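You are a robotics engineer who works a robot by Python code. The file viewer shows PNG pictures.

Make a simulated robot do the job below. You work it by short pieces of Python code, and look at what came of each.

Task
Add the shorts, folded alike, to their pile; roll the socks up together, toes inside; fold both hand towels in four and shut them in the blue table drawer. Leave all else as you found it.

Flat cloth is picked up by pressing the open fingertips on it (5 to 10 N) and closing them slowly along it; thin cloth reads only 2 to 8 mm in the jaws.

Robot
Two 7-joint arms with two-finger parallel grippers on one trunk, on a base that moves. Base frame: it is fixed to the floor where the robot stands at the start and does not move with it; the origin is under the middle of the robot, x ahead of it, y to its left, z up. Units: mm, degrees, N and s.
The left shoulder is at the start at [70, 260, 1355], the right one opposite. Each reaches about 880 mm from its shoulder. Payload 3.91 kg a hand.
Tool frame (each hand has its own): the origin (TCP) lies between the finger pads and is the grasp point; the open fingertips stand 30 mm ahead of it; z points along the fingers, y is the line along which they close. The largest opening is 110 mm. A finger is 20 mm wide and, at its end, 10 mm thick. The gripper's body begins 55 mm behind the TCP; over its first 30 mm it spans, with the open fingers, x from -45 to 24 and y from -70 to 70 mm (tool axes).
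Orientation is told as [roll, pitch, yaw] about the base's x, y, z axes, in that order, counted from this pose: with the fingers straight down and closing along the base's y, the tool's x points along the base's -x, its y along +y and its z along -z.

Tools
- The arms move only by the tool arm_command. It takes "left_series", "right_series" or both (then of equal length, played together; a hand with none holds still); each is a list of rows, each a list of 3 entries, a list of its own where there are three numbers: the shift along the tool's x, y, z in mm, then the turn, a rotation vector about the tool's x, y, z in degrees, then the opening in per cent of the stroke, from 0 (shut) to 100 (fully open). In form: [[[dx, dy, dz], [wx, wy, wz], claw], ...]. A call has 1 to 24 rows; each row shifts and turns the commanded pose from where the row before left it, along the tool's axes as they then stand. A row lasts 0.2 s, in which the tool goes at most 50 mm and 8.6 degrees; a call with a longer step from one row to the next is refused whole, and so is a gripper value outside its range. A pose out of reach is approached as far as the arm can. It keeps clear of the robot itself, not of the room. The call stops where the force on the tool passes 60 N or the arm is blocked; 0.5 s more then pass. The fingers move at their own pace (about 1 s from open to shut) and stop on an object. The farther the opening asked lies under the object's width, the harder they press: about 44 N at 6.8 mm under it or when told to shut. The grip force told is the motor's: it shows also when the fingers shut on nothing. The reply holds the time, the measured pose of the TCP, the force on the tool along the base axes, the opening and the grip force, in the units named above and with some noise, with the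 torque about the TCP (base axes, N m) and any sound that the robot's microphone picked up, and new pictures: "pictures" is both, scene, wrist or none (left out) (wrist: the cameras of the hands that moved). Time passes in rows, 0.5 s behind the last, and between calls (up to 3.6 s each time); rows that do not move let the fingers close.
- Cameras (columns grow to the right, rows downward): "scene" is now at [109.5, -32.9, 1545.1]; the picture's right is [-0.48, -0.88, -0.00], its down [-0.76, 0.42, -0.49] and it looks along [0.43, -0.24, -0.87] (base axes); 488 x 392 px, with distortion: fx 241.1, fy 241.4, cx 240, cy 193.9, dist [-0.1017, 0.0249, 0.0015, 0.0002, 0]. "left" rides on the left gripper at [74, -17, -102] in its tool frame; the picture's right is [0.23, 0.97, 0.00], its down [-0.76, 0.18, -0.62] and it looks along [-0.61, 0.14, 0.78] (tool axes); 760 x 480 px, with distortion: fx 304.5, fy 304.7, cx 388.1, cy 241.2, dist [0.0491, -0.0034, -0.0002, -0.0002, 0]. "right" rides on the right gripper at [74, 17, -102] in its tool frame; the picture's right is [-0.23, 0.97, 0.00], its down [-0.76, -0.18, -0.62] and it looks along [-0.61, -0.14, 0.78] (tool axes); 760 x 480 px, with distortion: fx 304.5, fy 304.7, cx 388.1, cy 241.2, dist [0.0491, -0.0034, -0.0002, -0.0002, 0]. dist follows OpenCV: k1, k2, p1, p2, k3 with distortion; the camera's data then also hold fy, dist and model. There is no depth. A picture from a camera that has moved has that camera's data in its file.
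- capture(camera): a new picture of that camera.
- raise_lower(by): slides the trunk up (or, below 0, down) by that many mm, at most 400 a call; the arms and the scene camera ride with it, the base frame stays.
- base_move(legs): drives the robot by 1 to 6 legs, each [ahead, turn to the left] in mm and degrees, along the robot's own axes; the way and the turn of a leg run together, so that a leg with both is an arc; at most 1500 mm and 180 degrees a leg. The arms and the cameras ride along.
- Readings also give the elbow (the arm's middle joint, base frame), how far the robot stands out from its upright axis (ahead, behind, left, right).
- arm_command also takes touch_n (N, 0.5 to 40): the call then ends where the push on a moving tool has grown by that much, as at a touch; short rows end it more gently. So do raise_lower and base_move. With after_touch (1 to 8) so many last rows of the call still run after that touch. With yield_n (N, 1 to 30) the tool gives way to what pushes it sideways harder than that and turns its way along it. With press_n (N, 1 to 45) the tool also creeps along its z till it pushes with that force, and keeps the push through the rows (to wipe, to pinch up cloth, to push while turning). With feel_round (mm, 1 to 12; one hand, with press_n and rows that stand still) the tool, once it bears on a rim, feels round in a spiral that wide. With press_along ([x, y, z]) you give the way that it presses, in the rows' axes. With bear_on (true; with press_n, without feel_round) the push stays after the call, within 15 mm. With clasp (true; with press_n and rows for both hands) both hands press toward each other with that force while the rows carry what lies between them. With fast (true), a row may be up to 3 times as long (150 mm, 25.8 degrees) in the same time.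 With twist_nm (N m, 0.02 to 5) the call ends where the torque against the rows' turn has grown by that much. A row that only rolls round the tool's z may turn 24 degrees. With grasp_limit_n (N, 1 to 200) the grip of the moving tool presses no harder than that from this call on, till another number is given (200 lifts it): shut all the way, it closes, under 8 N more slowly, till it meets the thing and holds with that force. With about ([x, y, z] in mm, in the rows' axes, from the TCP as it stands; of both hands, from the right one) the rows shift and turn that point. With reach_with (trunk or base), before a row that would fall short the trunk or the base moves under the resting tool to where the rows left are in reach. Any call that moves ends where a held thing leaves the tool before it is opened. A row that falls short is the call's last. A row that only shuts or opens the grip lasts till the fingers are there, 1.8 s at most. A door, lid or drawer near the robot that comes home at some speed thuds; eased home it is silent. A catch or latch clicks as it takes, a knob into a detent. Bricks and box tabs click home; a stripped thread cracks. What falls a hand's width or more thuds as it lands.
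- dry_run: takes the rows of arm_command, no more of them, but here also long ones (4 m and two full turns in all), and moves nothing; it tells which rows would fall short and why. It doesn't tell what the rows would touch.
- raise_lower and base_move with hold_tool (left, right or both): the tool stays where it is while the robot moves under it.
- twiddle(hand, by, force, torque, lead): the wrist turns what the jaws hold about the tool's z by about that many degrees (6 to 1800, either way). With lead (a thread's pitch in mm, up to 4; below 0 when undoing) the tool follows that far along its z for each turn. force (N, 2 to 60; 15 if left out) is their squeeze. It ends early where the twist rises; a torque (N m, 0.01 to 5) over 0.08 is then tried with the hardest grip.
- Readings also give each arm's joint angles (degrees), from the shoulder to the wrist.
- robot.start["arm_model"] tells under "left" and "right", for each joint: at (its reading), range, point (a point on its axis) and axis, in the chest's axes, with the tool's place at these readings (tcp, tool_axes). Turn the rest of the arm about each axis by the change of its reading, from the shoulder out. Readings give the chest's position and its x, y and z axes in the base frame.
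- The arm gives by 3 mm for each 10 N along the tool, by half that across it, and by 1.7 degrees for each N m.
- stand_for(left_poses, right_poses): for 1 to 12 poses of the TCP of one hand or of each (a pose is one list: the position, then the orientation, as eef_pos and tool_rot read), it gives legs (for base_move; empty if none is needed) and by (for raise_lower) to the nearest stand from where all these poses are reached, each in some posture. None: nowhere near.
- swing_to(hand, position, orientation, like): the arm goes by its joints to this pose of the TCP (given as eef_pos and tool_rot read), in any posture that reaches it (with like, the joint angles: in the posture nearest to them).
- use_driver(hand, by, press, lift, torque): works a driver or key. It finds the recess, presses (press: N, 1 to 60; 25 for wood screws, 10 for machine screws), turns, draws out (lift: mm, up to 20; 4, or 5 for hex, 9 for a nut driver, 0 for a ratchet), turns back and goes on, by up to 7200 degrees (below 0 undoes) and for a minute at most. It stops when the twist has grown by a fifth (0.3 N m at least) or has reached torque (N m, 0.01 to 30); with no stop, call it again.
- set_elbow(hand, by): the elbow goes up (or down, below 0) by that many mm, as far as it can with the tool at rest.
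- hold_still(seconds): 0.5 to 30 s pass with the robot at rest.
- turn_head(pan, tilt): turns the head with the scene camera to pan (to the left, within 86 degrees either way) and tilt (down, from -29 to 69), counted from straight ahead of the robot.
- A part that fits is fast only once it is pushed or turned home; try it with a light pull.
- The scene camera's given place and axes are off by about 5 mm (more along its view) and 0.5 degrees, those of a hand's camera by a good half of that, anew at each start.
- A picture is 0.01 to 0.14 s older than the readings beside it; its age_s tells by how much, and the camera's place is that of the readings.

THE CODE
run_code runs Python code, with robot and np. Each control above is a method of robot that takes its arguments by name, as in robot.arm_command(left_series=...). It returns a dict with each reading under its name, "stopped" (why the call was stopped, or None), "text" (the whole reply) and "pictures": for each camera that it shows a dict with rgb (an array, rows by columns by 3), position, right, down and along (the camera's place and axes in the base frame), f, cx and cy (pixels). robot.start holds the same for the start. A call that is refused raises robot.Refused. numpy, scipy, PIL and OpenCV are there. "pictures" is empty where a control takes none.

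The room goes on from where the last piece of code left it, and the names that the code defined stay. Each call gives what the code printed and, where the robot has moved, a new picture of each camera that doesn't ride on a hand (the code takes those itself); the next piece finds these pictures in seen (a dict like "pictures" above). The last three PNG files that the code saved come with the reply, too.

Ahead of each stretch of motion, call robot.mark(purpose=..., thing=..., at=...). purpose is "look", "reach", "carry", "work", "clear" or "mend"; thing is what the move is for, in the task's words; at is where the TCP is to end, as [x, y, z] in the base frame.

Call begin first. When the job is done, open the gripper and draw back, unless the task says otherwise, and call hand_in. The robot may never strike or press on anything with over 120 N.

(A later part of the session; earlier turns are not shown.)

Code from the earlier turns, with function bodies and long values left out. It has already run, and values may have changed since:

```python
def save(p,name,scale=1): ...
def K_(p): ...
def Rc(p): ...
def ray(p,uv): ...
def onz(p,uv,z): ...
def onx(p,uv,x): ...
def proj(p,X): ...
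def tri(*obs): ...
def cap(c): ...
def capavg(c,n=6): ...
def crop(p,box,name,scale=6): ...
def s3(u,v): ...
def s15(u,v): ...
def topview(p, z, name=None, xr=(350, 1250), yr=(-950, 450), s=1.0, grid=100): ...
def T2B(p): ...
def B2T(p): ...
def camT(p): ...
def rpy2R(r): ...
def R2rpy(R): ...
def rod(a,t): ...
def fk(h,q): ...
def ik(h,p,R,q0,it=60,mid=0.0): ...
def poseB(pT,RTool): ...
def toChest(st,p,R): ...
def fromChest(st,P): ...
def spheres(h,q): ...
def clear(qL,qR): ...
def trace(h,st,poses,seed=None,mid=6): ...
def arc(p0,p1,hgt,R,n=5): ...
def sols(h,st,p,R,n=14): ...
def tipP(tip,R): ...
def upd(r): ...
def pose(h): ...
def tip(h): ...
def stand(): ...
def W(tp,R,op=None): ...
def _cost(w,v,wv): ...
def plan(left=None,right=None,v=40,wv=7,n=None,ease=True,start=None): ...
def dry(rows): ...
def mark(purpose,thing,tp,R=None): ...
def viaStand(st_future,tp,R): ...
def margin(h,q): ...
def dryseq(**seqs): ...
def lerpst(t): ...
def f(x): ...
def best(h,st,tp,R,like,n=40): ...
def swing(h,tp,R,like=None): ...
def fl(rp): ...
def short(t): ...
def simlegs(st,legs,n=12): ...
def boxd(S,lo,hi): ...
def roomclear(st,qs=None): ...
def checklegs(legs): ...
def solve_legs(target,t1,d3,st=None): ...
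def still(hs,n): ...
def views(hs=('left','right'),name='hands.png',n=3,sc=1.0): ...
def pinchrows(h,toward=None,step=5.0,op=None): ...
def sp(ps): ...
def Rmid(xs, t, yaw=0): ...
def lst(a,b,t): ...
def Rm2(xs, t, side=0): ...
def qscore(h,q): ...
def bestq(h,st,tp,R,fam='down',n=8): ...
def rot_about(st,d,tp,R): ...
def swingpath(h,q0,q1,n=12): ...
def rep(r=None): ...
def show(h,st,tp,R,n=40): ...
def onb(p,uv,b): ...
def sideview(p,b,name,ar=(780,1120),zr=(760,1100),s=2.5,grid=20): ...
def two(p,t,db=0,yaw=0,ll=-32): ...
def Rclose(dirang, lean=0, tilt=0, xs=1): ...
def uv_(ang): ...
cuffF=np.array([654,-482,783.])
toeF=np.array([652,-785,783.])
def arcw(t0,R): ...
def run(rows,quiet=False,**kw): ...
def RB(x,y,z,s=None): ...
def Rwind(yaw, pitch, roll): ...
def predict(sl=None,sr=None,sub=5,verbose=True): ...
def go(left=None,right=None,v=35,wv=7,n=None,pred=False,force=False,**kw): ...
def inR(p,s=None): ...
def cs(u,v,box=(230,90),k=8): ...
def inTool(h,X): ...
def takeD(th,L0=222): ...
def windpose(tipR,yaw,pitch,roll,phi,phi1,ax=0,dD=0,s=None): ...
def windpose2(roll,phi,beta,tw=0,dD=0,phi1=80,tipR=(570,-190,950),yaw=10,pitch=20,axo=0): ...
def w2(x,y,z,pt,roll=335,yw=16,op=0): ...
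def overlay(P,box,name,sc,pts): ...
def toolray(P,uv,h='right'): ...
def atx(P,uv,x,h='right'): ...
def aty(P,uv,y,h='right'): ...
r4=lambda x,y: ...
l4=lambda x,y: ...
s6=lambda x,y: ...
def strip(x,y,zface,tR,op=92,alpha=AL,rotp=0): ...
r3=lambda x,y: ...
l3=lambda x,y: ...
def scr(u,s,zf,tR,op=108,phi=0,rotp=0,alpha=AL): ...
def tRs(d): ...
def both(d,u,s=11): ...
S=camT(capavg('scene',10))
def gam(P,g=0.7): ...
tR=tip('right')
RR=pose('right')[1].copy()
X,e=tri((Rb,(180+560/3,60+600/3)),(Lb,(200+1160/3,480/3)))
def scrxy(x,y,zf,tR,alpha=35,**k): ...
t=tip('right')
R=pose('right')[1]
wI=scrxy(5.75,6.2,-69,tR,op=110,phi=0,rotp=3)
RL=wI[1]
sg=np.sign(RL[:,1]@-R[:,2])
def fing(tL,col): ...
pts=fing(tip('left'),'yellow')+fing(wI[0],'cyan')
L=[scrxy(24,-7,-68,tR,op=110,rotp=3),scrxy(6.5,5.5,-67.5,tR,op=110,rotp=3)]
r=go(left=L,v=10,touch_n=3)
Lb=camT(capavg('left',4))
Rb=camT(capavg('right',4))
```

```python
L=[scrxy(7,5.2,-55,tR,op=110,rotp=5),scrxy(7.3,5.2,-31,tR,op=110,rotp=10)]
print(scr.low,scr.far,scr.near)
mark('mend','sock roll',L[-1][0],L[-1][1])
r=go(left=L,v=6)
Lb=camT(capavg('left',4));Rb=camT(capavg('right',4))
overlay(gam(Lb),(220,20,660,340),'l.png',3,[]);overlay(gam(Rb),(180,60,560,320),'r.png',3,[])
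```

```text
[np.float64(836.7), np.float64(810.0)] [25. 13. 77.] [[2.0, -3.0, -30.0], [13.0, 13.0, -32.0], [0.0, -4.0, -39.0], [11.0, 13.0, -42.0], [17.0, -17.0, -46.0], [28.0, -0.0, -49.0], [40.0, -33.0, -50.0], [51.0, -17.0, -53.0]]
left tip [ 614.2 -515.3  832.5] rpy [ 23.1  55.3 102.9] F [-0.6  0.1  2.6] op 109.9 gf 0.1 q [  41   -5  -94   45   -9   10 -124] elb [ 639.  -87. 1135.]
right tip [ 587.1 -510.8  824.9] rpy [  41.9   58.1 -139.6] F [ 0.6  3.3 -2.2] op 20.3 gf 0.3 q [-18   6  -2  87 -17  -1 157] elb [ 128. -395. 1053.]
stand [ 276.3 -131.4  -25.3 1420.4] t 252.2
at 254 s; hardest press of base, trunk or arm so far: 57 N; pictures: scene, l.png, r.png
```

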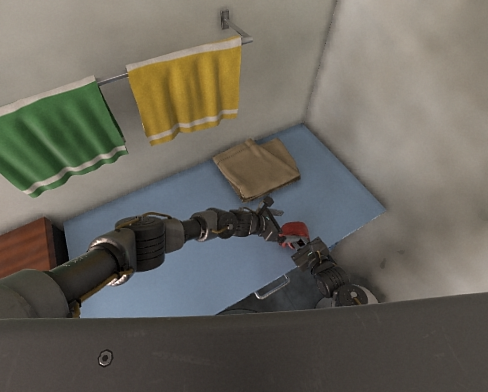

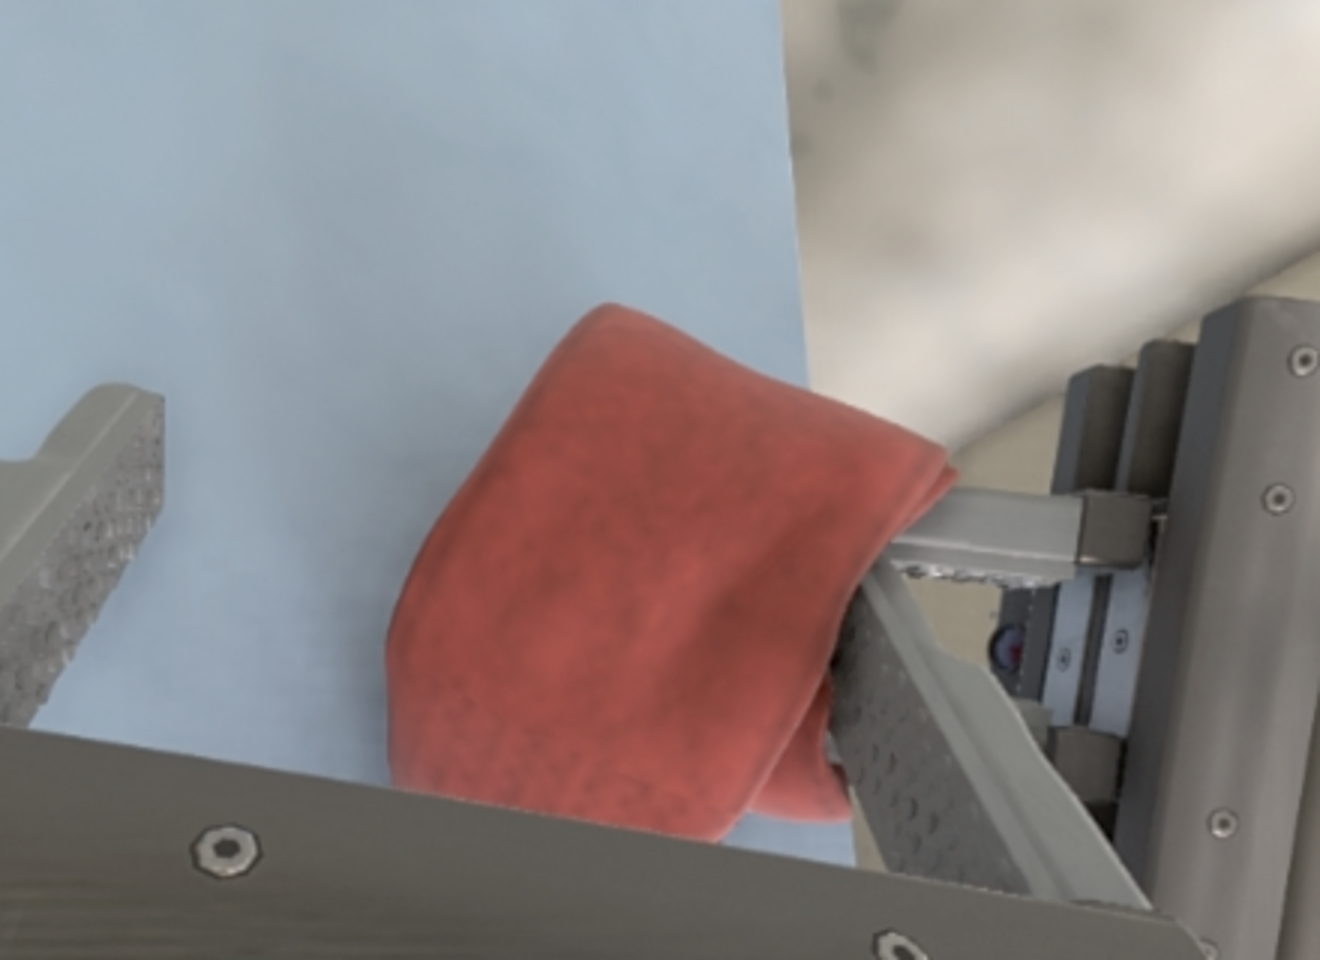

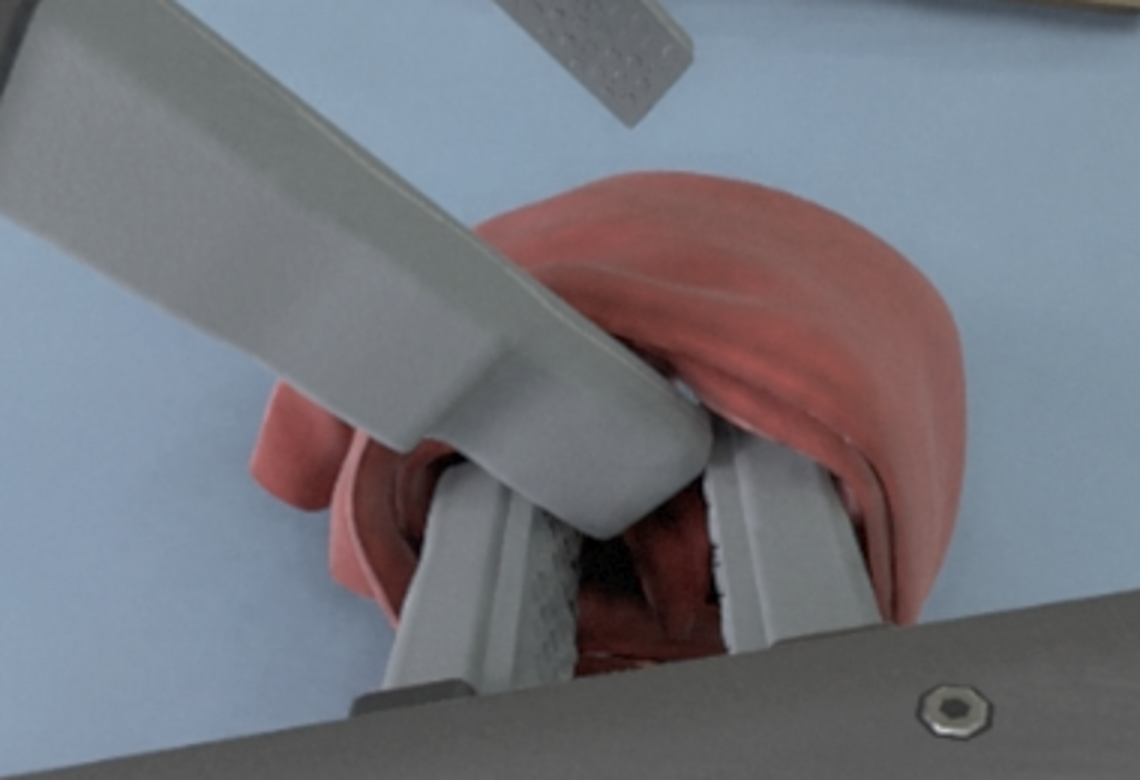

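```python
t0=tR.copy()
def tRs(d): return t0-RR[:,2]*d+np.array([0,0,-12.*min(d,40)/40])
def both(d,x,y,rp,op=20.3):
    l=scrxy(x,y,-31+d,tRs(d),op=110,rotp=rp);print(scr.low)
    return l,W(tRs(d),RR,op)
A=[both(15,7.8,5.2,12),both(33,7.8,5.2,15),both(45,3,5,17),both(62,0,5,18,op=16)]
mark('mend','sock roll',A[-1][1][0],RR)
r=go(left=[a[0] for a in A],right=[a[1] for a in A],v=7,pred=True)
Lb=camT(capavg('left',4));Rb=camT(capavg('right',4))
overlay(gam(Lb),(220,20,660,340),'l.png',3,[]);overlay(gam(Rb),(220,60,560,300),'r.png',4,[])
```

```text
[np.float64(832.6), np.float64(809.9)]
[np.float64(827.1), np.float64(810.5)]
[np.float64(820.8), np.float64(808.3)]
[np.float64(818.3), np.float64(807.8)]
1 e 0 {'arms': 17, 'table': 28} ([40, -5, -95, 46, -8, 8, -125], [640, -85, 1133]) ([-21, 7, -1, 89, -17, 0, 157], [117, -393, 1058])
2 e 0 {'arms': 31, 'table': 30} ([40, -5, -96, 46, -6, 6, -127], [639, -84, 1131]) ([-23, 7, -1, 90, -17, 0, 157], [102, -390, 1062])
3 e 0 {'arms': 46, 'table': 37} ([39, -5, -97, 45, -5, 5, -128], [634, -86, 1129]) ([-24, 8, 0, 92, -17, 1, 158], [92, -388, 1066])
4 e 0 {'arms': 57, 'table': 35} ([39, -6, -97, 45, -4, 5, -129], [631, -87, 1128]) ([-27, 8, 0, 94, -18, 1, 158], [77, -385, 1072])
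left tip [ 614.  -516.8  821.7] rpy [ 9.8 57.1 92.4] F [ 0.3 -0.1  0.5] op 109.9 gf 0.1 q [  39   -6  -97   45   -4    5 -129] elb [ 630.  -86. 1129.]
right tip [ 529.9 -503.4  837.5] rpy [  41.7   58.3 -139.4] F [-0.8  4.1  0.2] op 16.4 gf 0.0 q [-27   8   1  94 -18   1 158] elb [  77. -385. 1072.]
stand [ 276.3 -131.4  -25.3 1420.4] t 257.3
at 258 s; hardest press of base, trunk or arm so far: 57 N; pictures: scene, l.png, r.png
```

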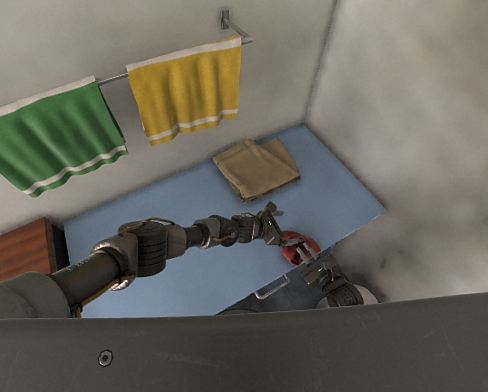

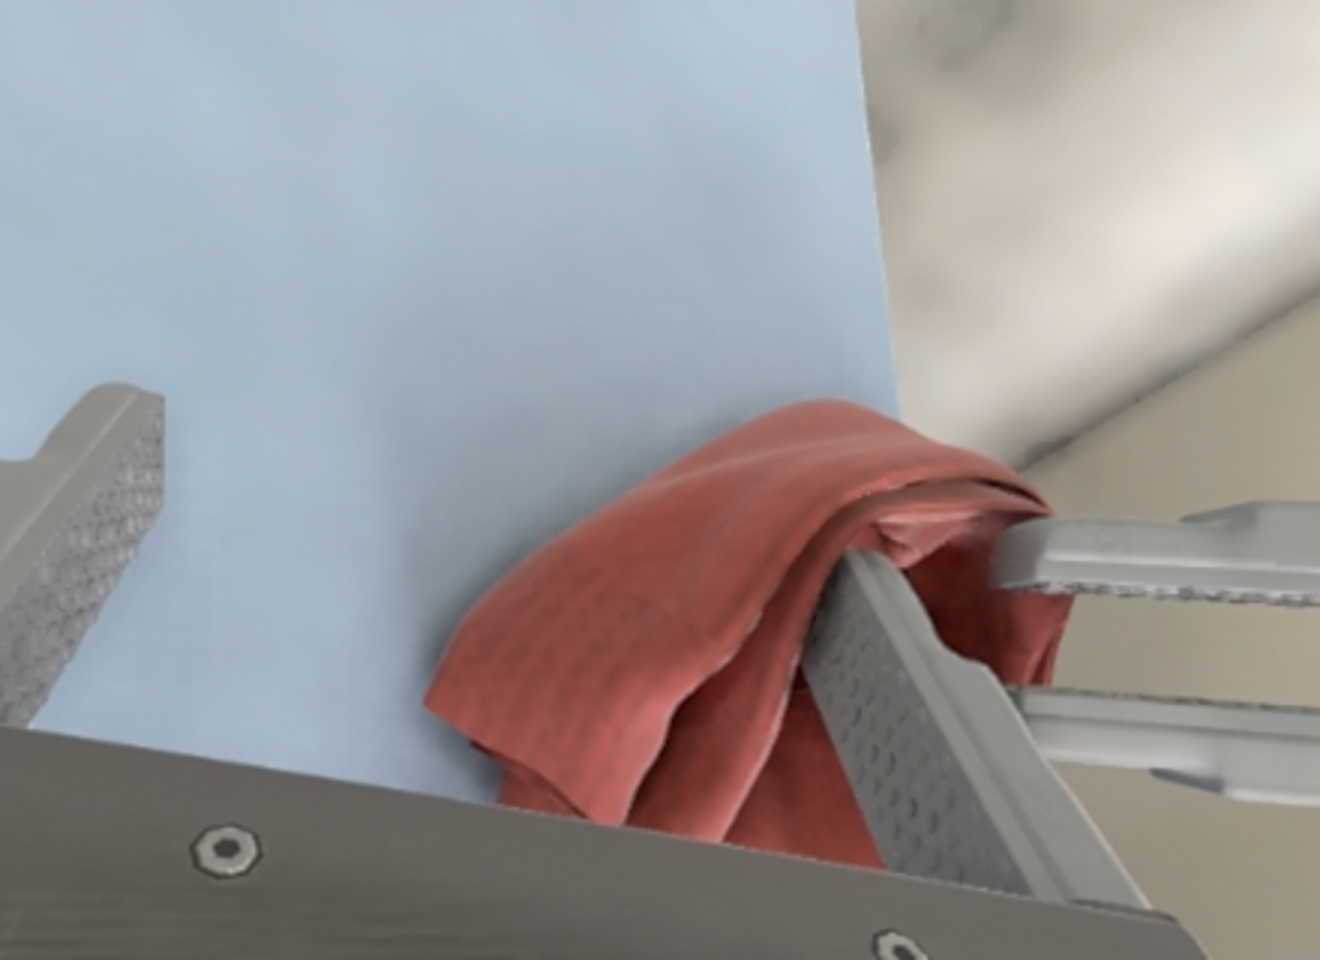

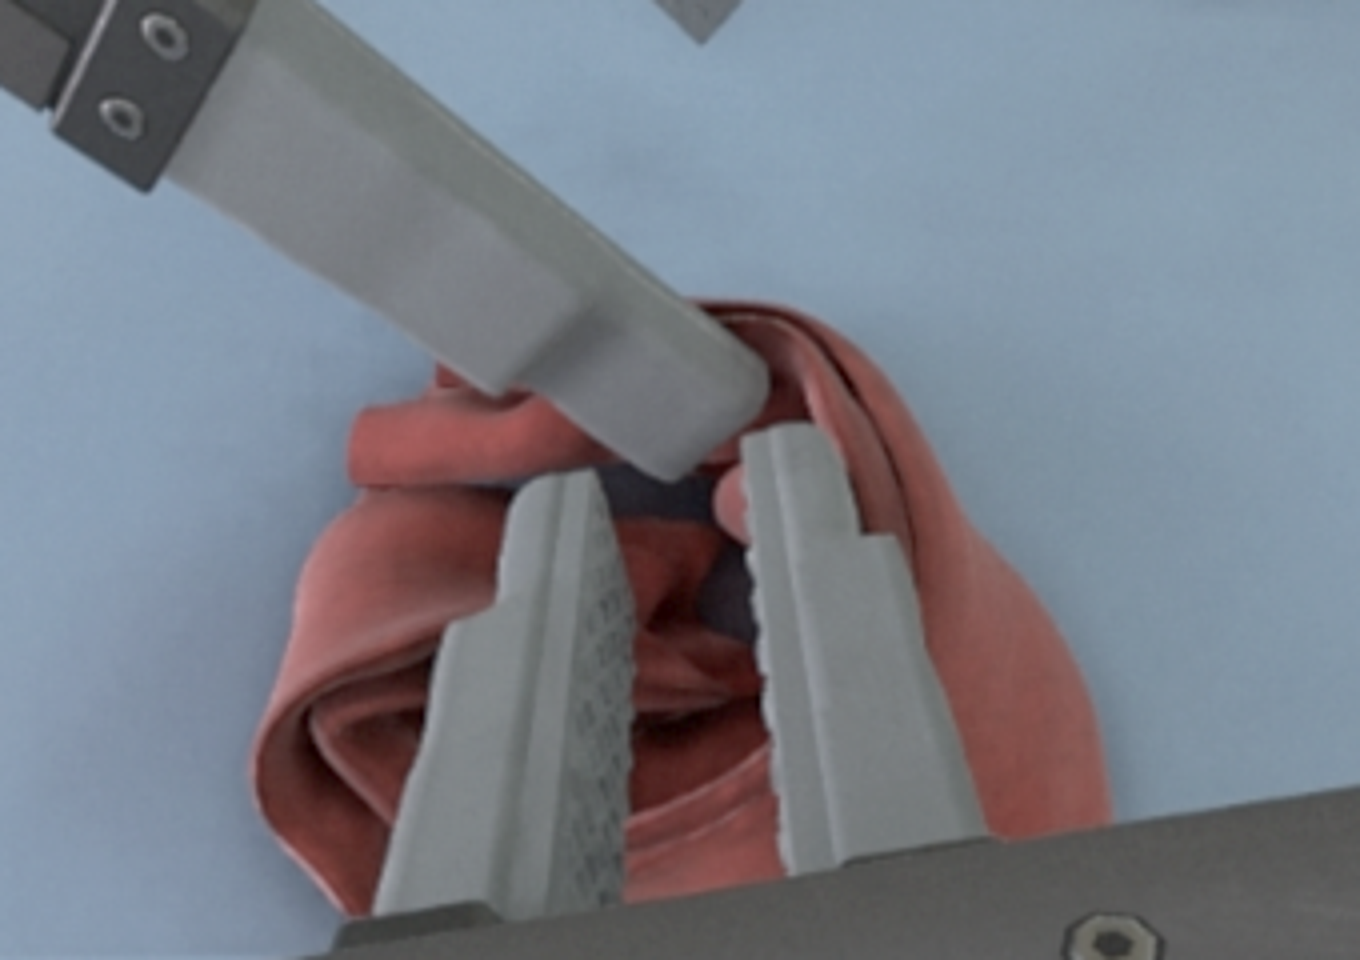

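```python
S=camT(capavg('scene',12));Lb=camT(capavg('left',4));Rb=camT(capavg('right',4))
overlay(gam(S),(255,205,345,285),'s.png',12,[])
save(gam(Rb),'r.png',1.6);save(gam(Lb),'l.png',1.6)
```

```text
at 258 s; hardest press of base, trunk or arm so far: 57 N; pictures: s.png, r.png, l.png
```

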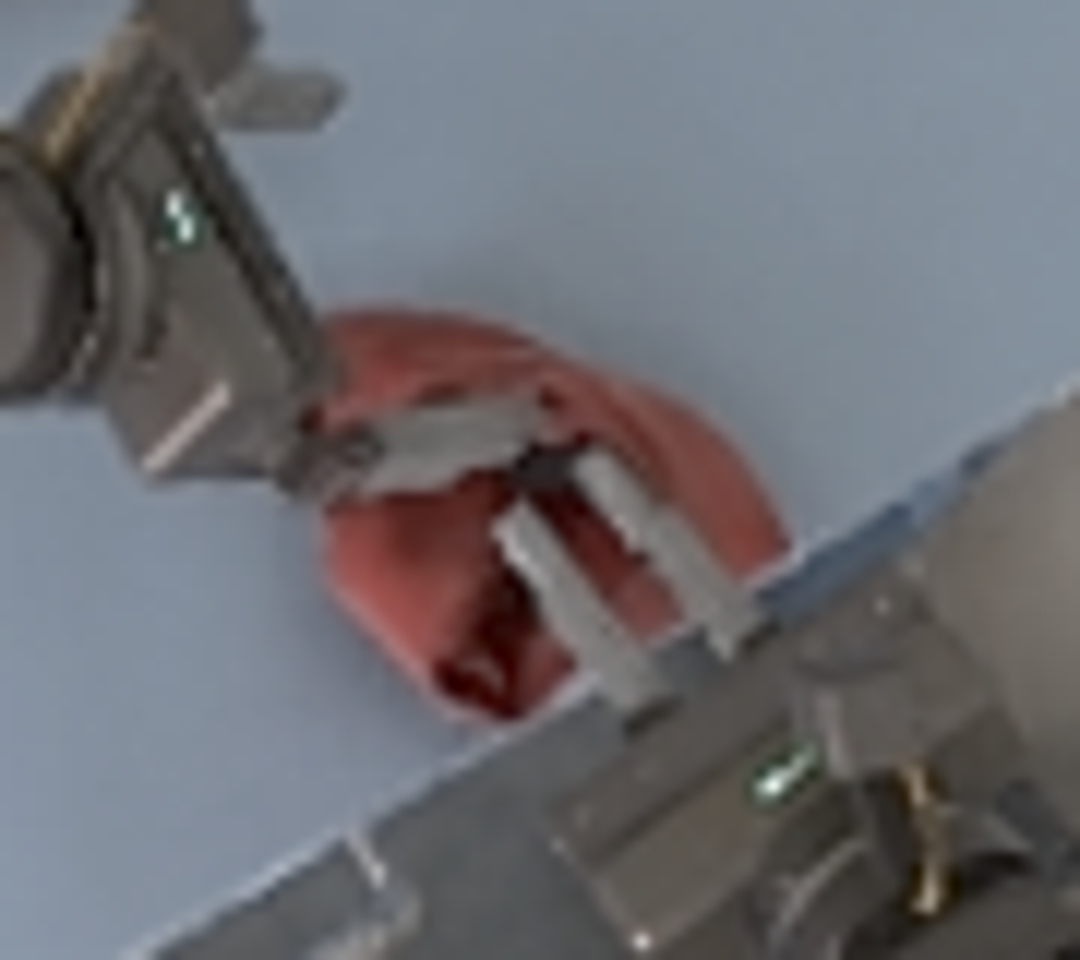

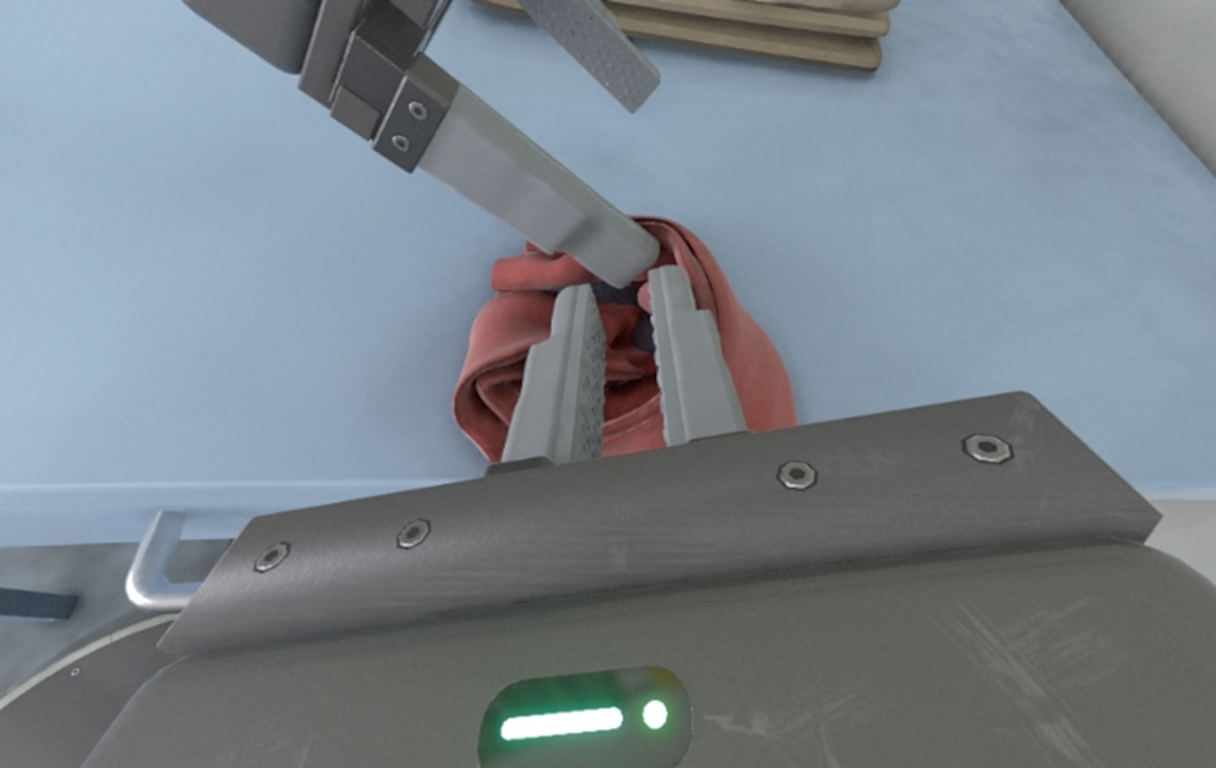

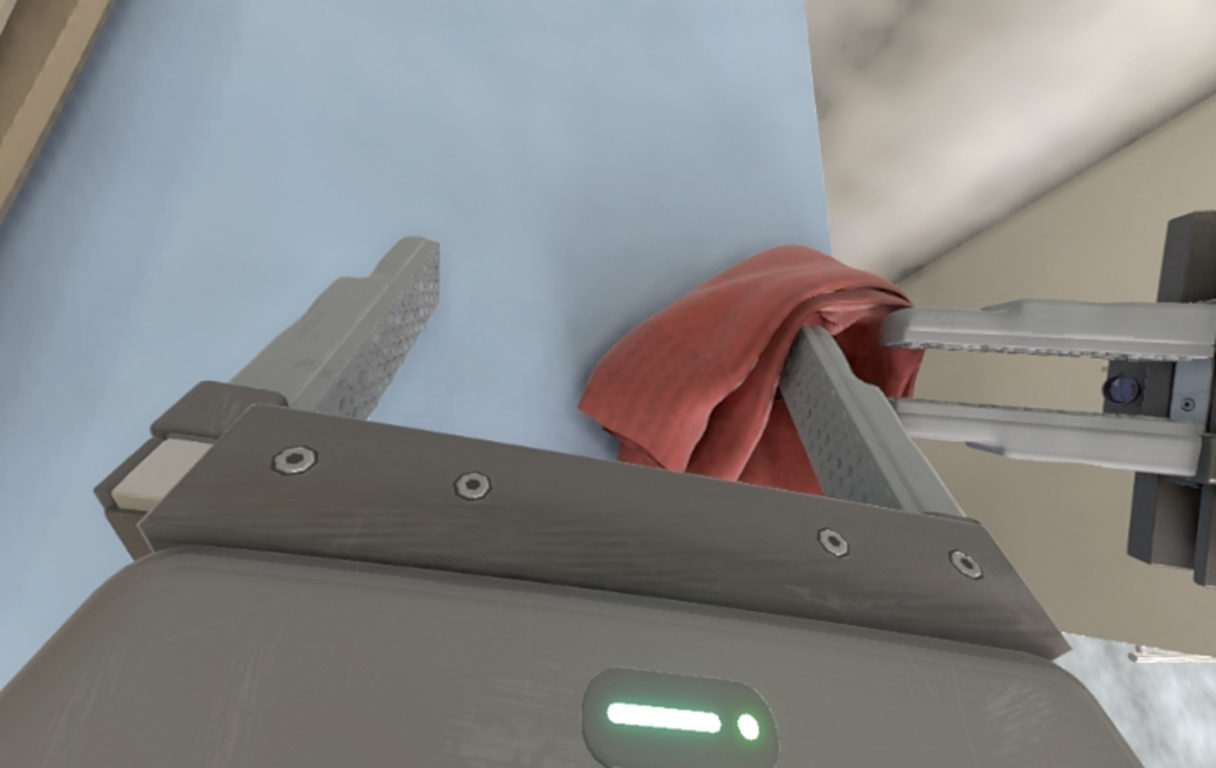

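```python
tL=tip('left');RL=pose('left')[1]
print(RL.round(2))
L=[W(tL+[-5,3,22],RL,110),W(tL+[-15,60,75],RL,90)]
mark('mend','socks',L[-1][0],RL)
r=go(left=L,v=25)
S=camT(capavg('scene',12));Lb=camT(capavg('left',4));Rb=camT(capavg('right',4))
overlay(gam(S),(255,200,345,285),'s.png',11,[])
overlay(gam(Rb),(230,80,560,330),'r.png',4,[]);overlay(gam(Lb),(300,0,620,260),'l.png',4,[])
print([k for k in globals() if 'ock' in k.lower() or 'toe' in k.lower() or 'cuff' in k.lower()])
import os;print(sorted(os.listdir('.')))
```

```text
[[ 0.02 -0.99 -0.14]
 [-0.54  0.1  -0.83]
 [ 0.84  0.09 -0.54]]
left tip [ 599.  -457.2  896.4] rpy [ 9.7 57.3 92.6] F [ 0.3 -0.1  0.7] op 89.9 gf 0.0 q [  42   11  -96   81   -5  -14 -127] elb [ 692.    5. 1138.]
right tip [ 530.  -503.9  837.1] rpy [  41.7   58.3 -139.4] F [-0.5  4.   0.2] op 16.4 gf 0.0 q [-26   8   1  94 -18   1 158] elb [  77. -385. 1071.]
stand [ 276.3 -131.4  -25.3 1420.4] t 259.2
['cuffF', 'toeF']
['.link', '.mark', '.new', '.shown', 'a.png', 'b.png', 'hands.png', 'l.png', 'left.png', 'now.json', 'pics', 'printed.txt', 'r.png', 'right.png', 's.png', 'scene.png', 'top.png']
at 259 s; hardest press of base, trunk or arm so far: 57 N; pictures: scene, s.png, r.png, l.png
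```

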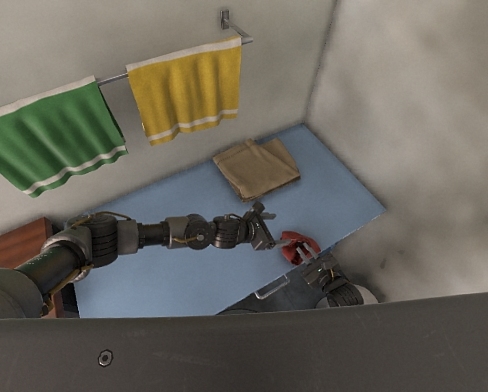

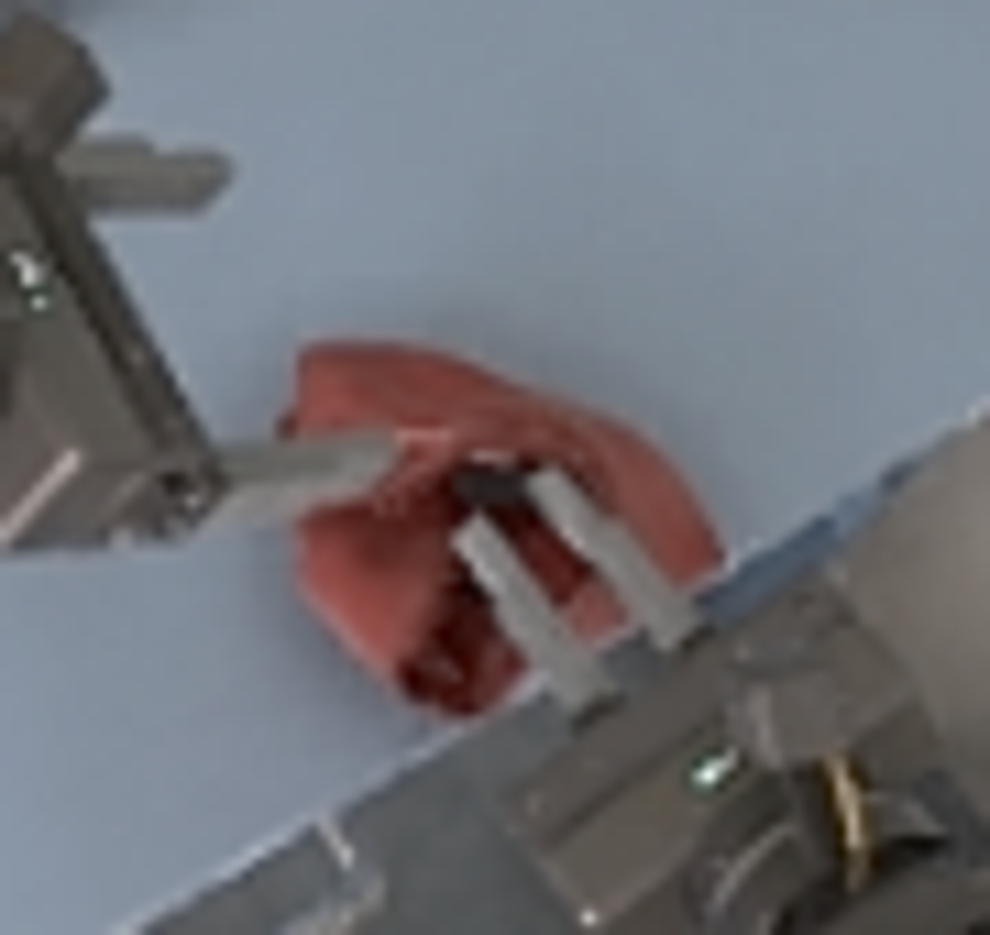

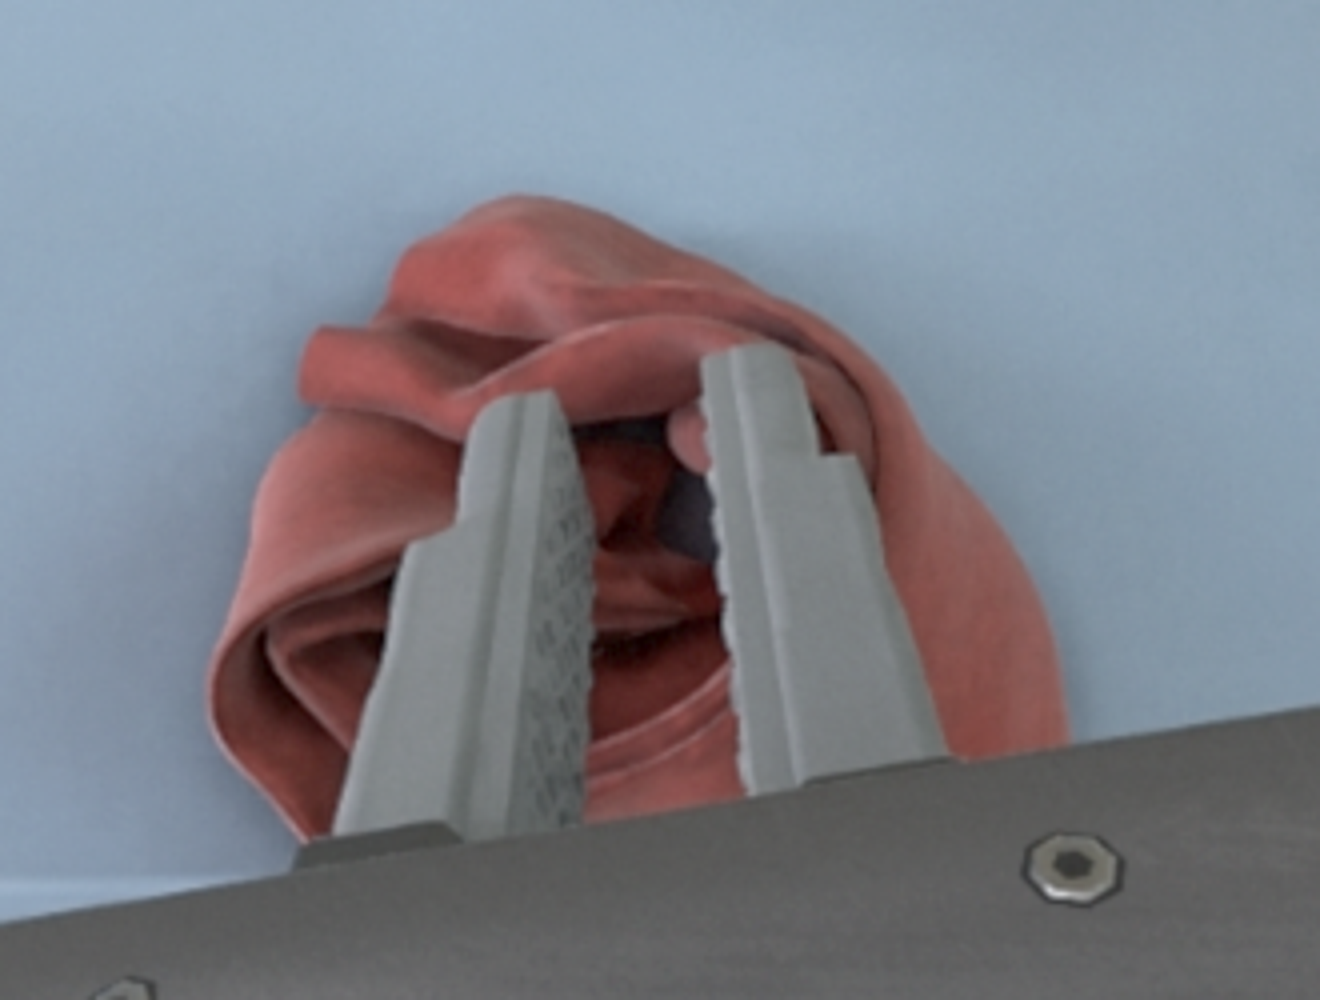

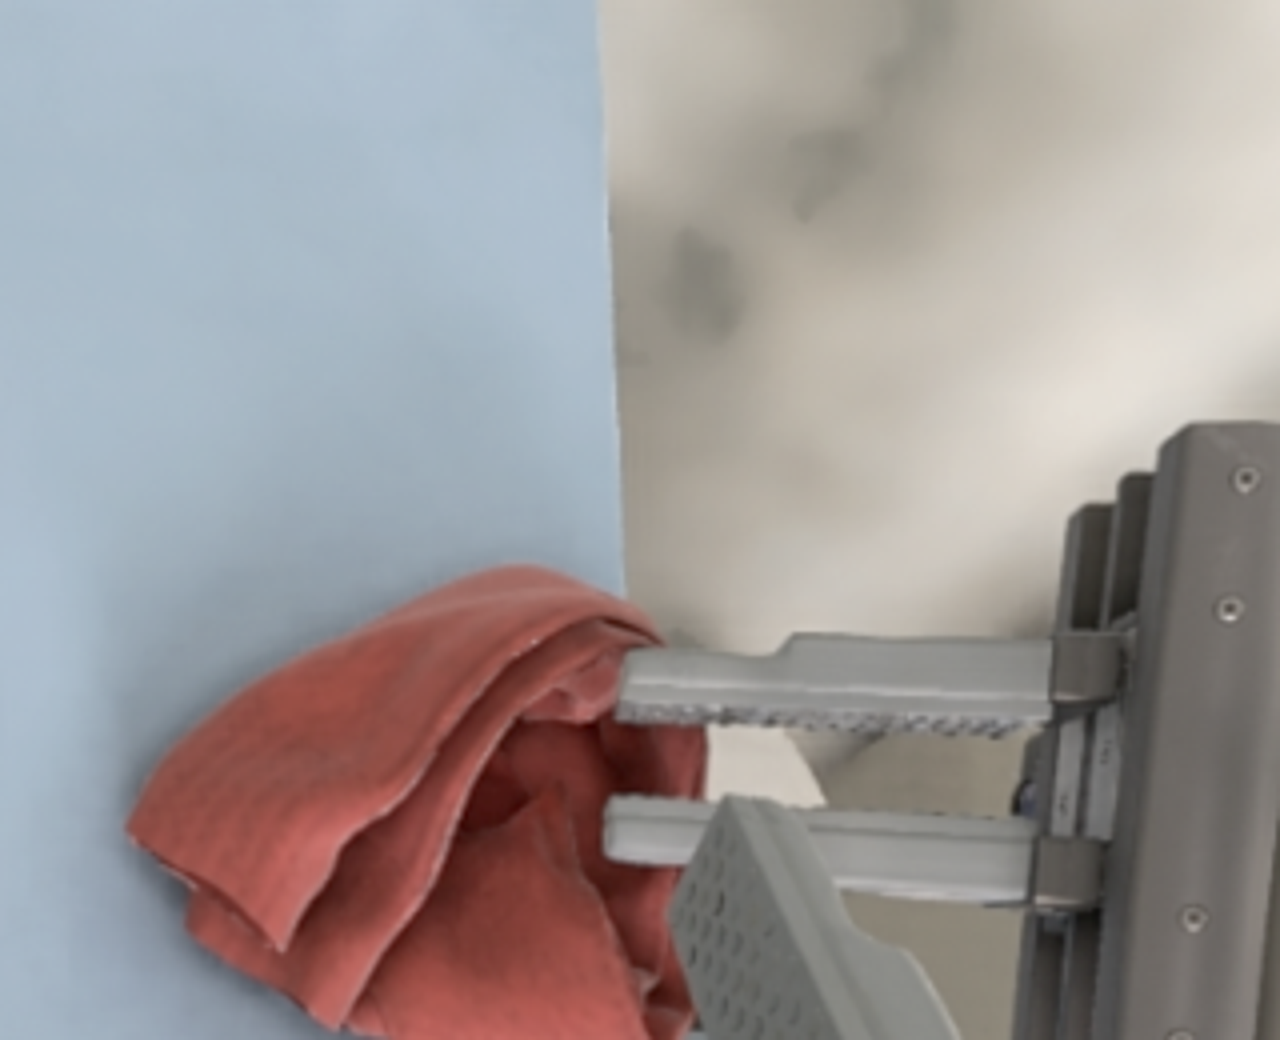

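```python
print(toeF,cuffF)
l4=lambda x,y:(300+x/4-.5,y/4-.5);r4=lambda x,y:(230+x/4-.5,80+y/4-.5);s11=lambda x,y:(255+x/11-.5,200+y/11-.5)
overlay(gam(Lb),(300,120,520,300),'l.png',6,[])
overlay(gam(Rb),(280,110,460,230),'r.png',7,[])
for nm,uv in dict(outLow=(130,835),outUp=(280,950),inLow=(190,915),inUp=(340,1030),outEdge=(440,755),outEdge2=(535,640),inEdge=(440,870),toe=(555,785)).items():
    print(nm,[onz(Lb,l4(*uv),z).round().tolist() for z in(782,795,810,825,840)])
for nm,uv in dict(inUp=(315,328),inUp2=(300,395),hump=(520,195),sh=(400,262),inEdge=(640,315),outEdge=(640,283)).items():
    print('R',nm,[onz(Rb,r4(*uv),z).round().tolist() for z in(782,795,810,825,840)])
for nm,uv in dict(c1=(305,348),c2=(278,422),c3=(300,410)).items():
    print('S',nm,[onz(S,s11(*uv),z).round().tolist() for z in(782,795,810,825,840)])
```

```text
[ 652. -785.  783.] [ 654. -482.  783.]
outLow [[616.0, -496.0, 782.0], [617.0, -490.0, 795.0], [618.0, -483.0, 810.0], [619.0, -477.0, 825.0], [621.0, -470.0, 840.0]]
outUp [[582.0, -474.0, 782.0], [585.0, -469.0, 795.0], [588.0, -464.0, 810.0], [591.0, -459.0, 825.0], [594.0, -453.0, 840.0]]
inLow [[602.0, -479.0, 782.0], [604.0, -474.0, 795.0], [606.0, -469.0, 810.0], [608.0, -463.0, 825.0], [610.0, -458.0, 840.0]]
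inUp [[568.0, -457.0, 782.0], [571.0, -453.0, 795.0], [576.0, -449.0, 810.0], [580.0, -445.0, 825.0], [584.0, -441.0, 840.0]]
outEdge [[545.0, -527.0, 782.0], [550.0, -520.0, 795.0], [556.0, -512.0, 810.0], [561.0, -503.0, 825.0], [566.0, -494.0, 840.0]]
outEdge2 [[520.0, -564.0, 782.0], [526.0, -555.0, 795.0], [533.0, -544.0, 810.0], [540.0, -533.0, 825.0], [547.0, -523.0, 840.0]]
inEdge [[545.0, -498.0, 782.0], [550.0, -492.0, 795.0], [555.0, -485.0, 810.0], [561.0, -479.0, 825.0], [566.0, -472.0, 840.0]]
toe [[516.0, -524.0, 782.0], [522.0, -517.0, 795.0], [529.0, -509.0, 810.0], [536.0, -501.0, 825.0], [544.0, -492.0, 840.0]]
R inUp [[596.0, -456.0, 782.0], [584.0, -458.0, 795.0], [571.0, -460.0, 810.0], [557.0, -462.0, 825.0], [544.0, -465.0, 840.0]]
R inUp2 [[580.0, -455.0, 782.0], [570.0, -457.0, 795.0], [558.0, -459.0, 810.0], [545.0, -461.0, 825.0], [533.0, -464.0, 840.0]]
R hump [[634.0, -493.0, 782.0], [619.0, -492.0, 795.0], [603.0, -491.0, 810.0], [586.0, -490.0, 825.0], [569.0, -489.0, 840.0]]
R sh [[613.0, -470.0, 782.0], [600.0, -471.0, 795.0], [585.0, -472.0, 810.0], [570.0, -473.0, 825.0], [556.0, -474.0, 840.0]]
R inEdge [[605.0, -516.0, 782.0], [592.0, -513.0, 795.0], [578.0, -510.0, 810.0], [564.0, -508.0, 825.0], [550.0, -505.0, 840.0]]
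R outEdge [[613.0, -516.0, 782.0], [600.0, -514.0, 795.0], [585.0, -511.0, 810.0], [570.0, -508.0, 825.0], [555.0, -505.0, 840.0]]
S c1 [[620.0, -494.0, 782.0], [616.0, -489.0, 795.0], [612.0, -484.0, 810.0], [608.0, -478.0, 825.0], [604.0, -472.0, 840.0]]
S c2 [[602.0, -471.0, 782.0], [599.0, -467.0, 795.0], [595.0, -462.0, 810.0], [591.0, -456.0, 825.0], [587.0, -451.0, 840.0]]
S c3 [[602.0, -480.0, 782.0], [599.0, -475.0, 795.0], [595.0, -470.0, 810.0], [591.0, -465.0, 825.0], [587.0, -460.0, 840.0]]
at 259 s; hardest press of base, trunk or arm so far: 57 N; pictures: l.png, r.png
```

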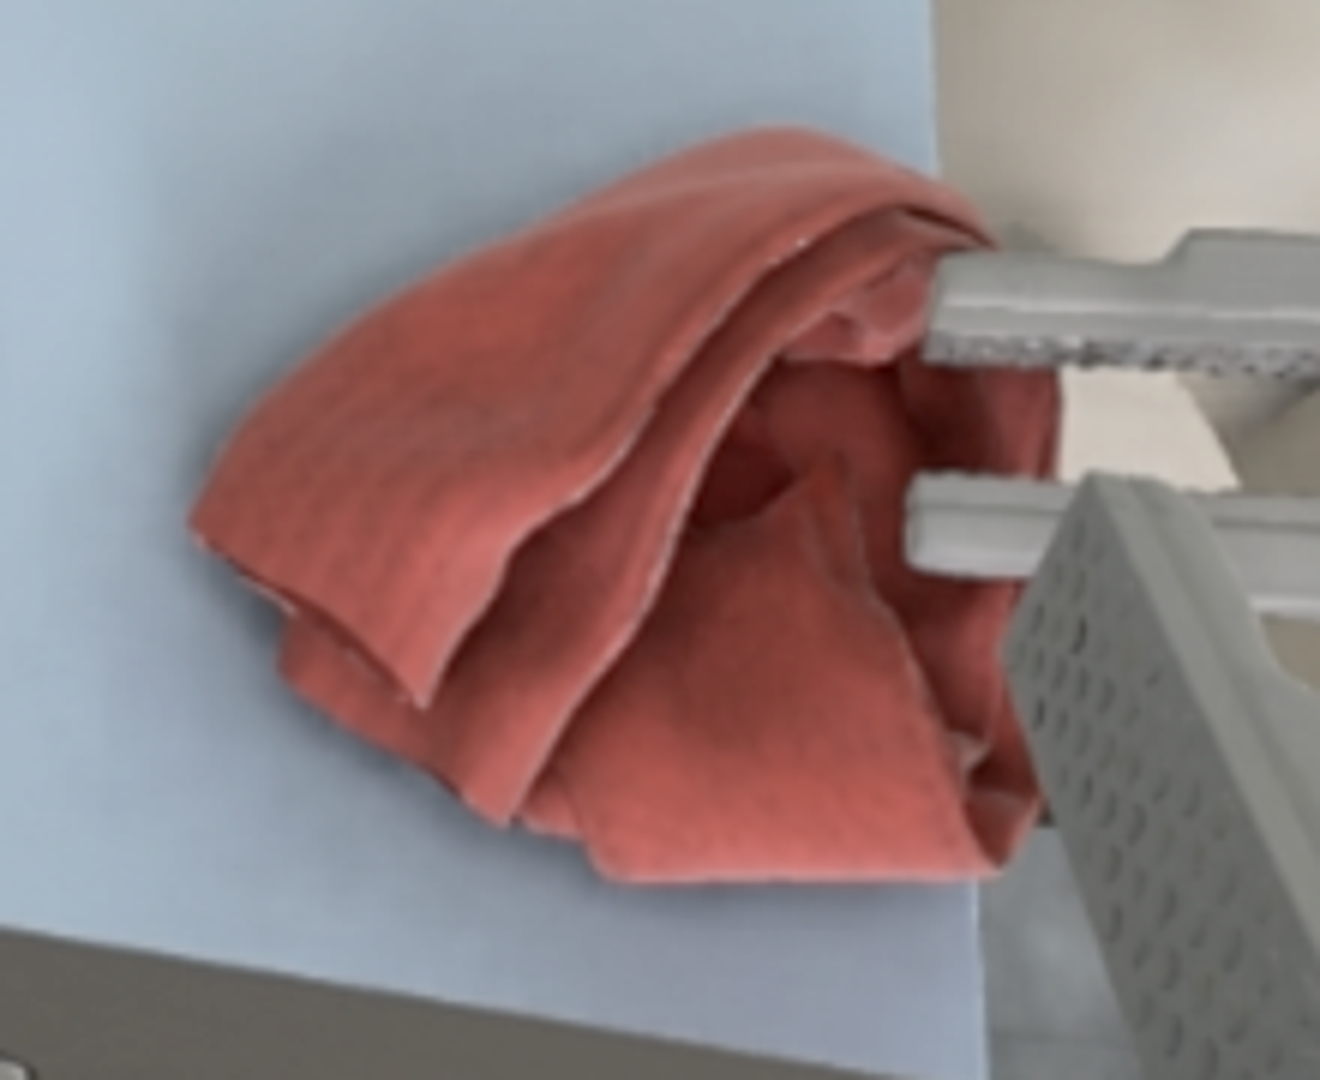

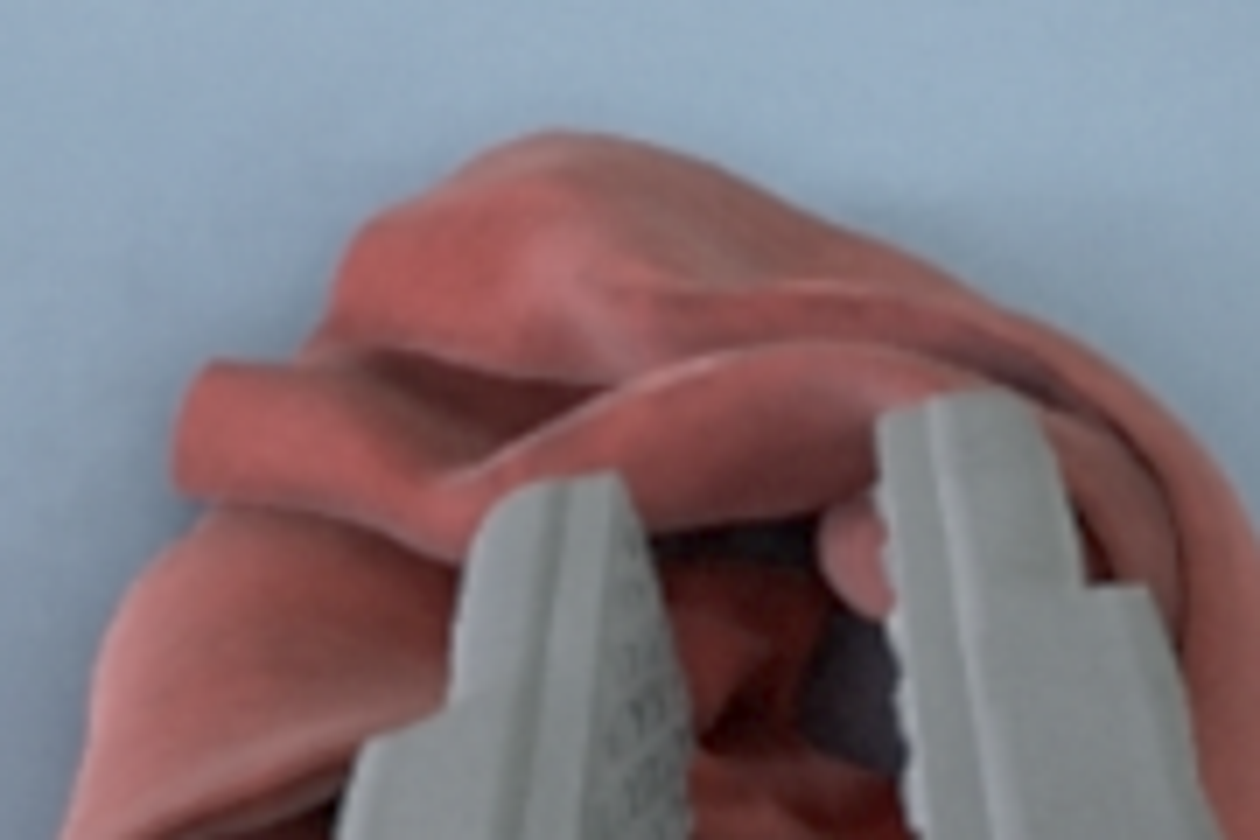

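```python
l6=lambda x,y:(300+x/6-.5,120+y/6-.5);r7=lambda x,y:(280+x/7-.5,110+y/7-.5)
def dens(P,n=12):
    P=np.array(P,float);t=np.linspace(0,len(P)-1,(len(P)-1)*n+1);return np.stack([np.interp(t,range(len(P)),P[:,k]) for k in(0,1)],1)
def curvetri(pa,A,pb,B):
    B=dens(B)
    for a in A:
        res=[tri((pa,a),(pb,b)) for b in B];k=int(np.argmin([r[1][0] for r in res]));print(np.round(a),res[k],k/12)
print('outer');curvetri(Lb,[l6(*p) for p in((425,705),(510,555),(585,490),(650,410),(730,300),(800,245),(900,205))],Rb,[r7(*p) for p in((340,340),(420,350),(520,375),(610,385),(640,330),(640,297),(750,288),(850,285),(1000,330),(1100,400),(1170,490))])
print('inner');curvetri(Lb,[l6(*p) for p in((510,825),(570,715),(660,590),(695,480),(740,400),(780,355),(850,300))],Rb,[r7(*p) for p in((175,490),(330,500),(440,490),(520,450),(600,395),(700,360),(830,340),(930,365),(1000,390))])
print('far edge',[onz(Lb,l6(*p),782).round().tolist() for p in((195,520),(250,400),(340,325),(430,280),(600,205))])
print('flap',[onz(Lb,l6(*p),z).round().tolist() for p,z in(((600,875),795),((995,875),800),((835,470),795),((700,540),790),((900,630),805))])
print('ring',[onz(S,s11(*p),782).round().tolist() for p in((450,350),(600,415),(680,475),(725,560),(460,715),(390,690),(298,580))])
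```

```text
outer
[370. 237.] (array([ 585.1, -469.7,  797.6]), [1.4, 1.4]) 0.0
[384. 212.] (array([ 575.7, -488.4,  805.9]), [0.0, 0.0]) 2.0833333333333335
[397. 201.] (array([ 567.9, -495.4,  814.7]), [0.0, 0.0]) 3.0833333333333335
[408. 188.] (array([ 564.1, -500.2,  829.8]), [0.2, 0.2]) 5.416666666666667
[421. 170.] (array([ 556.9, -512.4,  839. ]), [0.1, 0.1]) 7.083333333333333
[433. 160.] (array([ 549.4, -519.1,  843.9]), [0.1, 0.1]) 7.833333333333333
[450. 154.] (array([ 539. , -522.5,  850.8]), [0.0, 0.0]) 8.583333333333334
inner
[384. 257.] (array([ 570.9, -455.4,  791.6]), [1.0, 1.0]) 0.0
[394. 239.] (array([ 564.8, -468.7,  799.8]), [0.1, 0.1]) 0.8333333333333334
[410. 218.] (array([ 556.8, -482.8,  813.8]), [0.1, 0.1]) 2.25
[415. 200.] (array([ 556.4, -493.6,  825.8]), [0.1, 0.1]) 4.0
[423. 186.] (array([ 553.5, -501.4,  834. ]), [0.1, 0.1]) 5.083333333333333
[430. 179.] (array([ 550.2, -505.6,  839.2]), [0.2, 0.2]) 5.583333333333333
[441. 170.] (array([ 543.9, -510.8,  846.3]), [0.0, 0.0]) 6.416666666666667
far edge [[616.0, -498.0, 782.0], [610.0, -518.0, 782.0], [597.0, -533.0, 782.0], [584.0, -544.0, 782.0], [556.0, -563.0, 782.0]]
flap [[558.0, -448.0, 795.0], [501.0, -452.0, 800.0], [522.0, -515.0, 795.0], [542.0, -502.0, 790.0], [517.0, -486.0, 805.0]]
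ring [[596.0, -537.0, 782.0], [552.0, -568.0, 782.0], [522.0, -579.0, 782.0], [491.0, -574.0, 782.0], [491.0, -468.0, 782.0], [509.0, -453.0, 782.0], [553.0, -447.0, 782.0]]
at 259 s; hardest press of base, trunk or arm so far: 57 N; pictures: none, as the robot has not moved
```

```python
def Rdc(d,c,like):
    d=np.array(d,float);d/=np.linalg.norm(d);c=np.array(c,float);c=c-d*(c@d);c/=np.linalg.norm(c)
    if c@like[:,1]<0:c=-c
    return np.stack([np.cross(c,d),c,d],1)
RG=Rdc((-0.16,-0.72,-0.67),(0.94,-0.31,0.1),pose('left')[1]);tG=np.array([585,-511,813.])
L=[W(tG-RG[:,2]*55,RG,78),W(tG,RG,76)]
mark('mend','socks',tG,RG)
r=go(left=L,v=20,pred=True)
S=camT(capavg('scene',8));Lb=camT(capavg('left',4));Rb=camT(capavg('right',4))
overlay(gam(Rb),(230,60,560,310),'r.png',4,[]);overlay(gam(Lb),(220,60,620,340),'l.png',3,[])
```

```text
1 e 0 {'arms': 58, 'table': 49} ([47, 3, -103, 70, -12, -13, -134], [691, -53, 1155])
2 e 0 {'arms': 40, 'table': 28} ([43, -7, -104, 50, -11, -4, -136], [643, -104, 1146])
left tip [ 585.1 -511.4  812.4] rpy [-9.1 46.9 65.1] F [ 0.5 -0.2  0.7] op 77.0 gf 0.0 q [  44   -8 -104   49  -11   -4 -136] elb [ 641. -105. 1147.]
right tip [ 530.  -503.8  837.3] rpy [  41.7   58.4 -139.5] F [-0.7  4.2  0.3] op 16.4 gf 0.0 q [-26   8   1  94 -18   1 158] elb [  77. -385. 1071.]
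stand [ 276.3 -131.4  -25.3 1420.4] t 261.0
at 261 s; hardest press of base, trunk or arm so far: 57 N; pictures: scene, r.png, l.png
```

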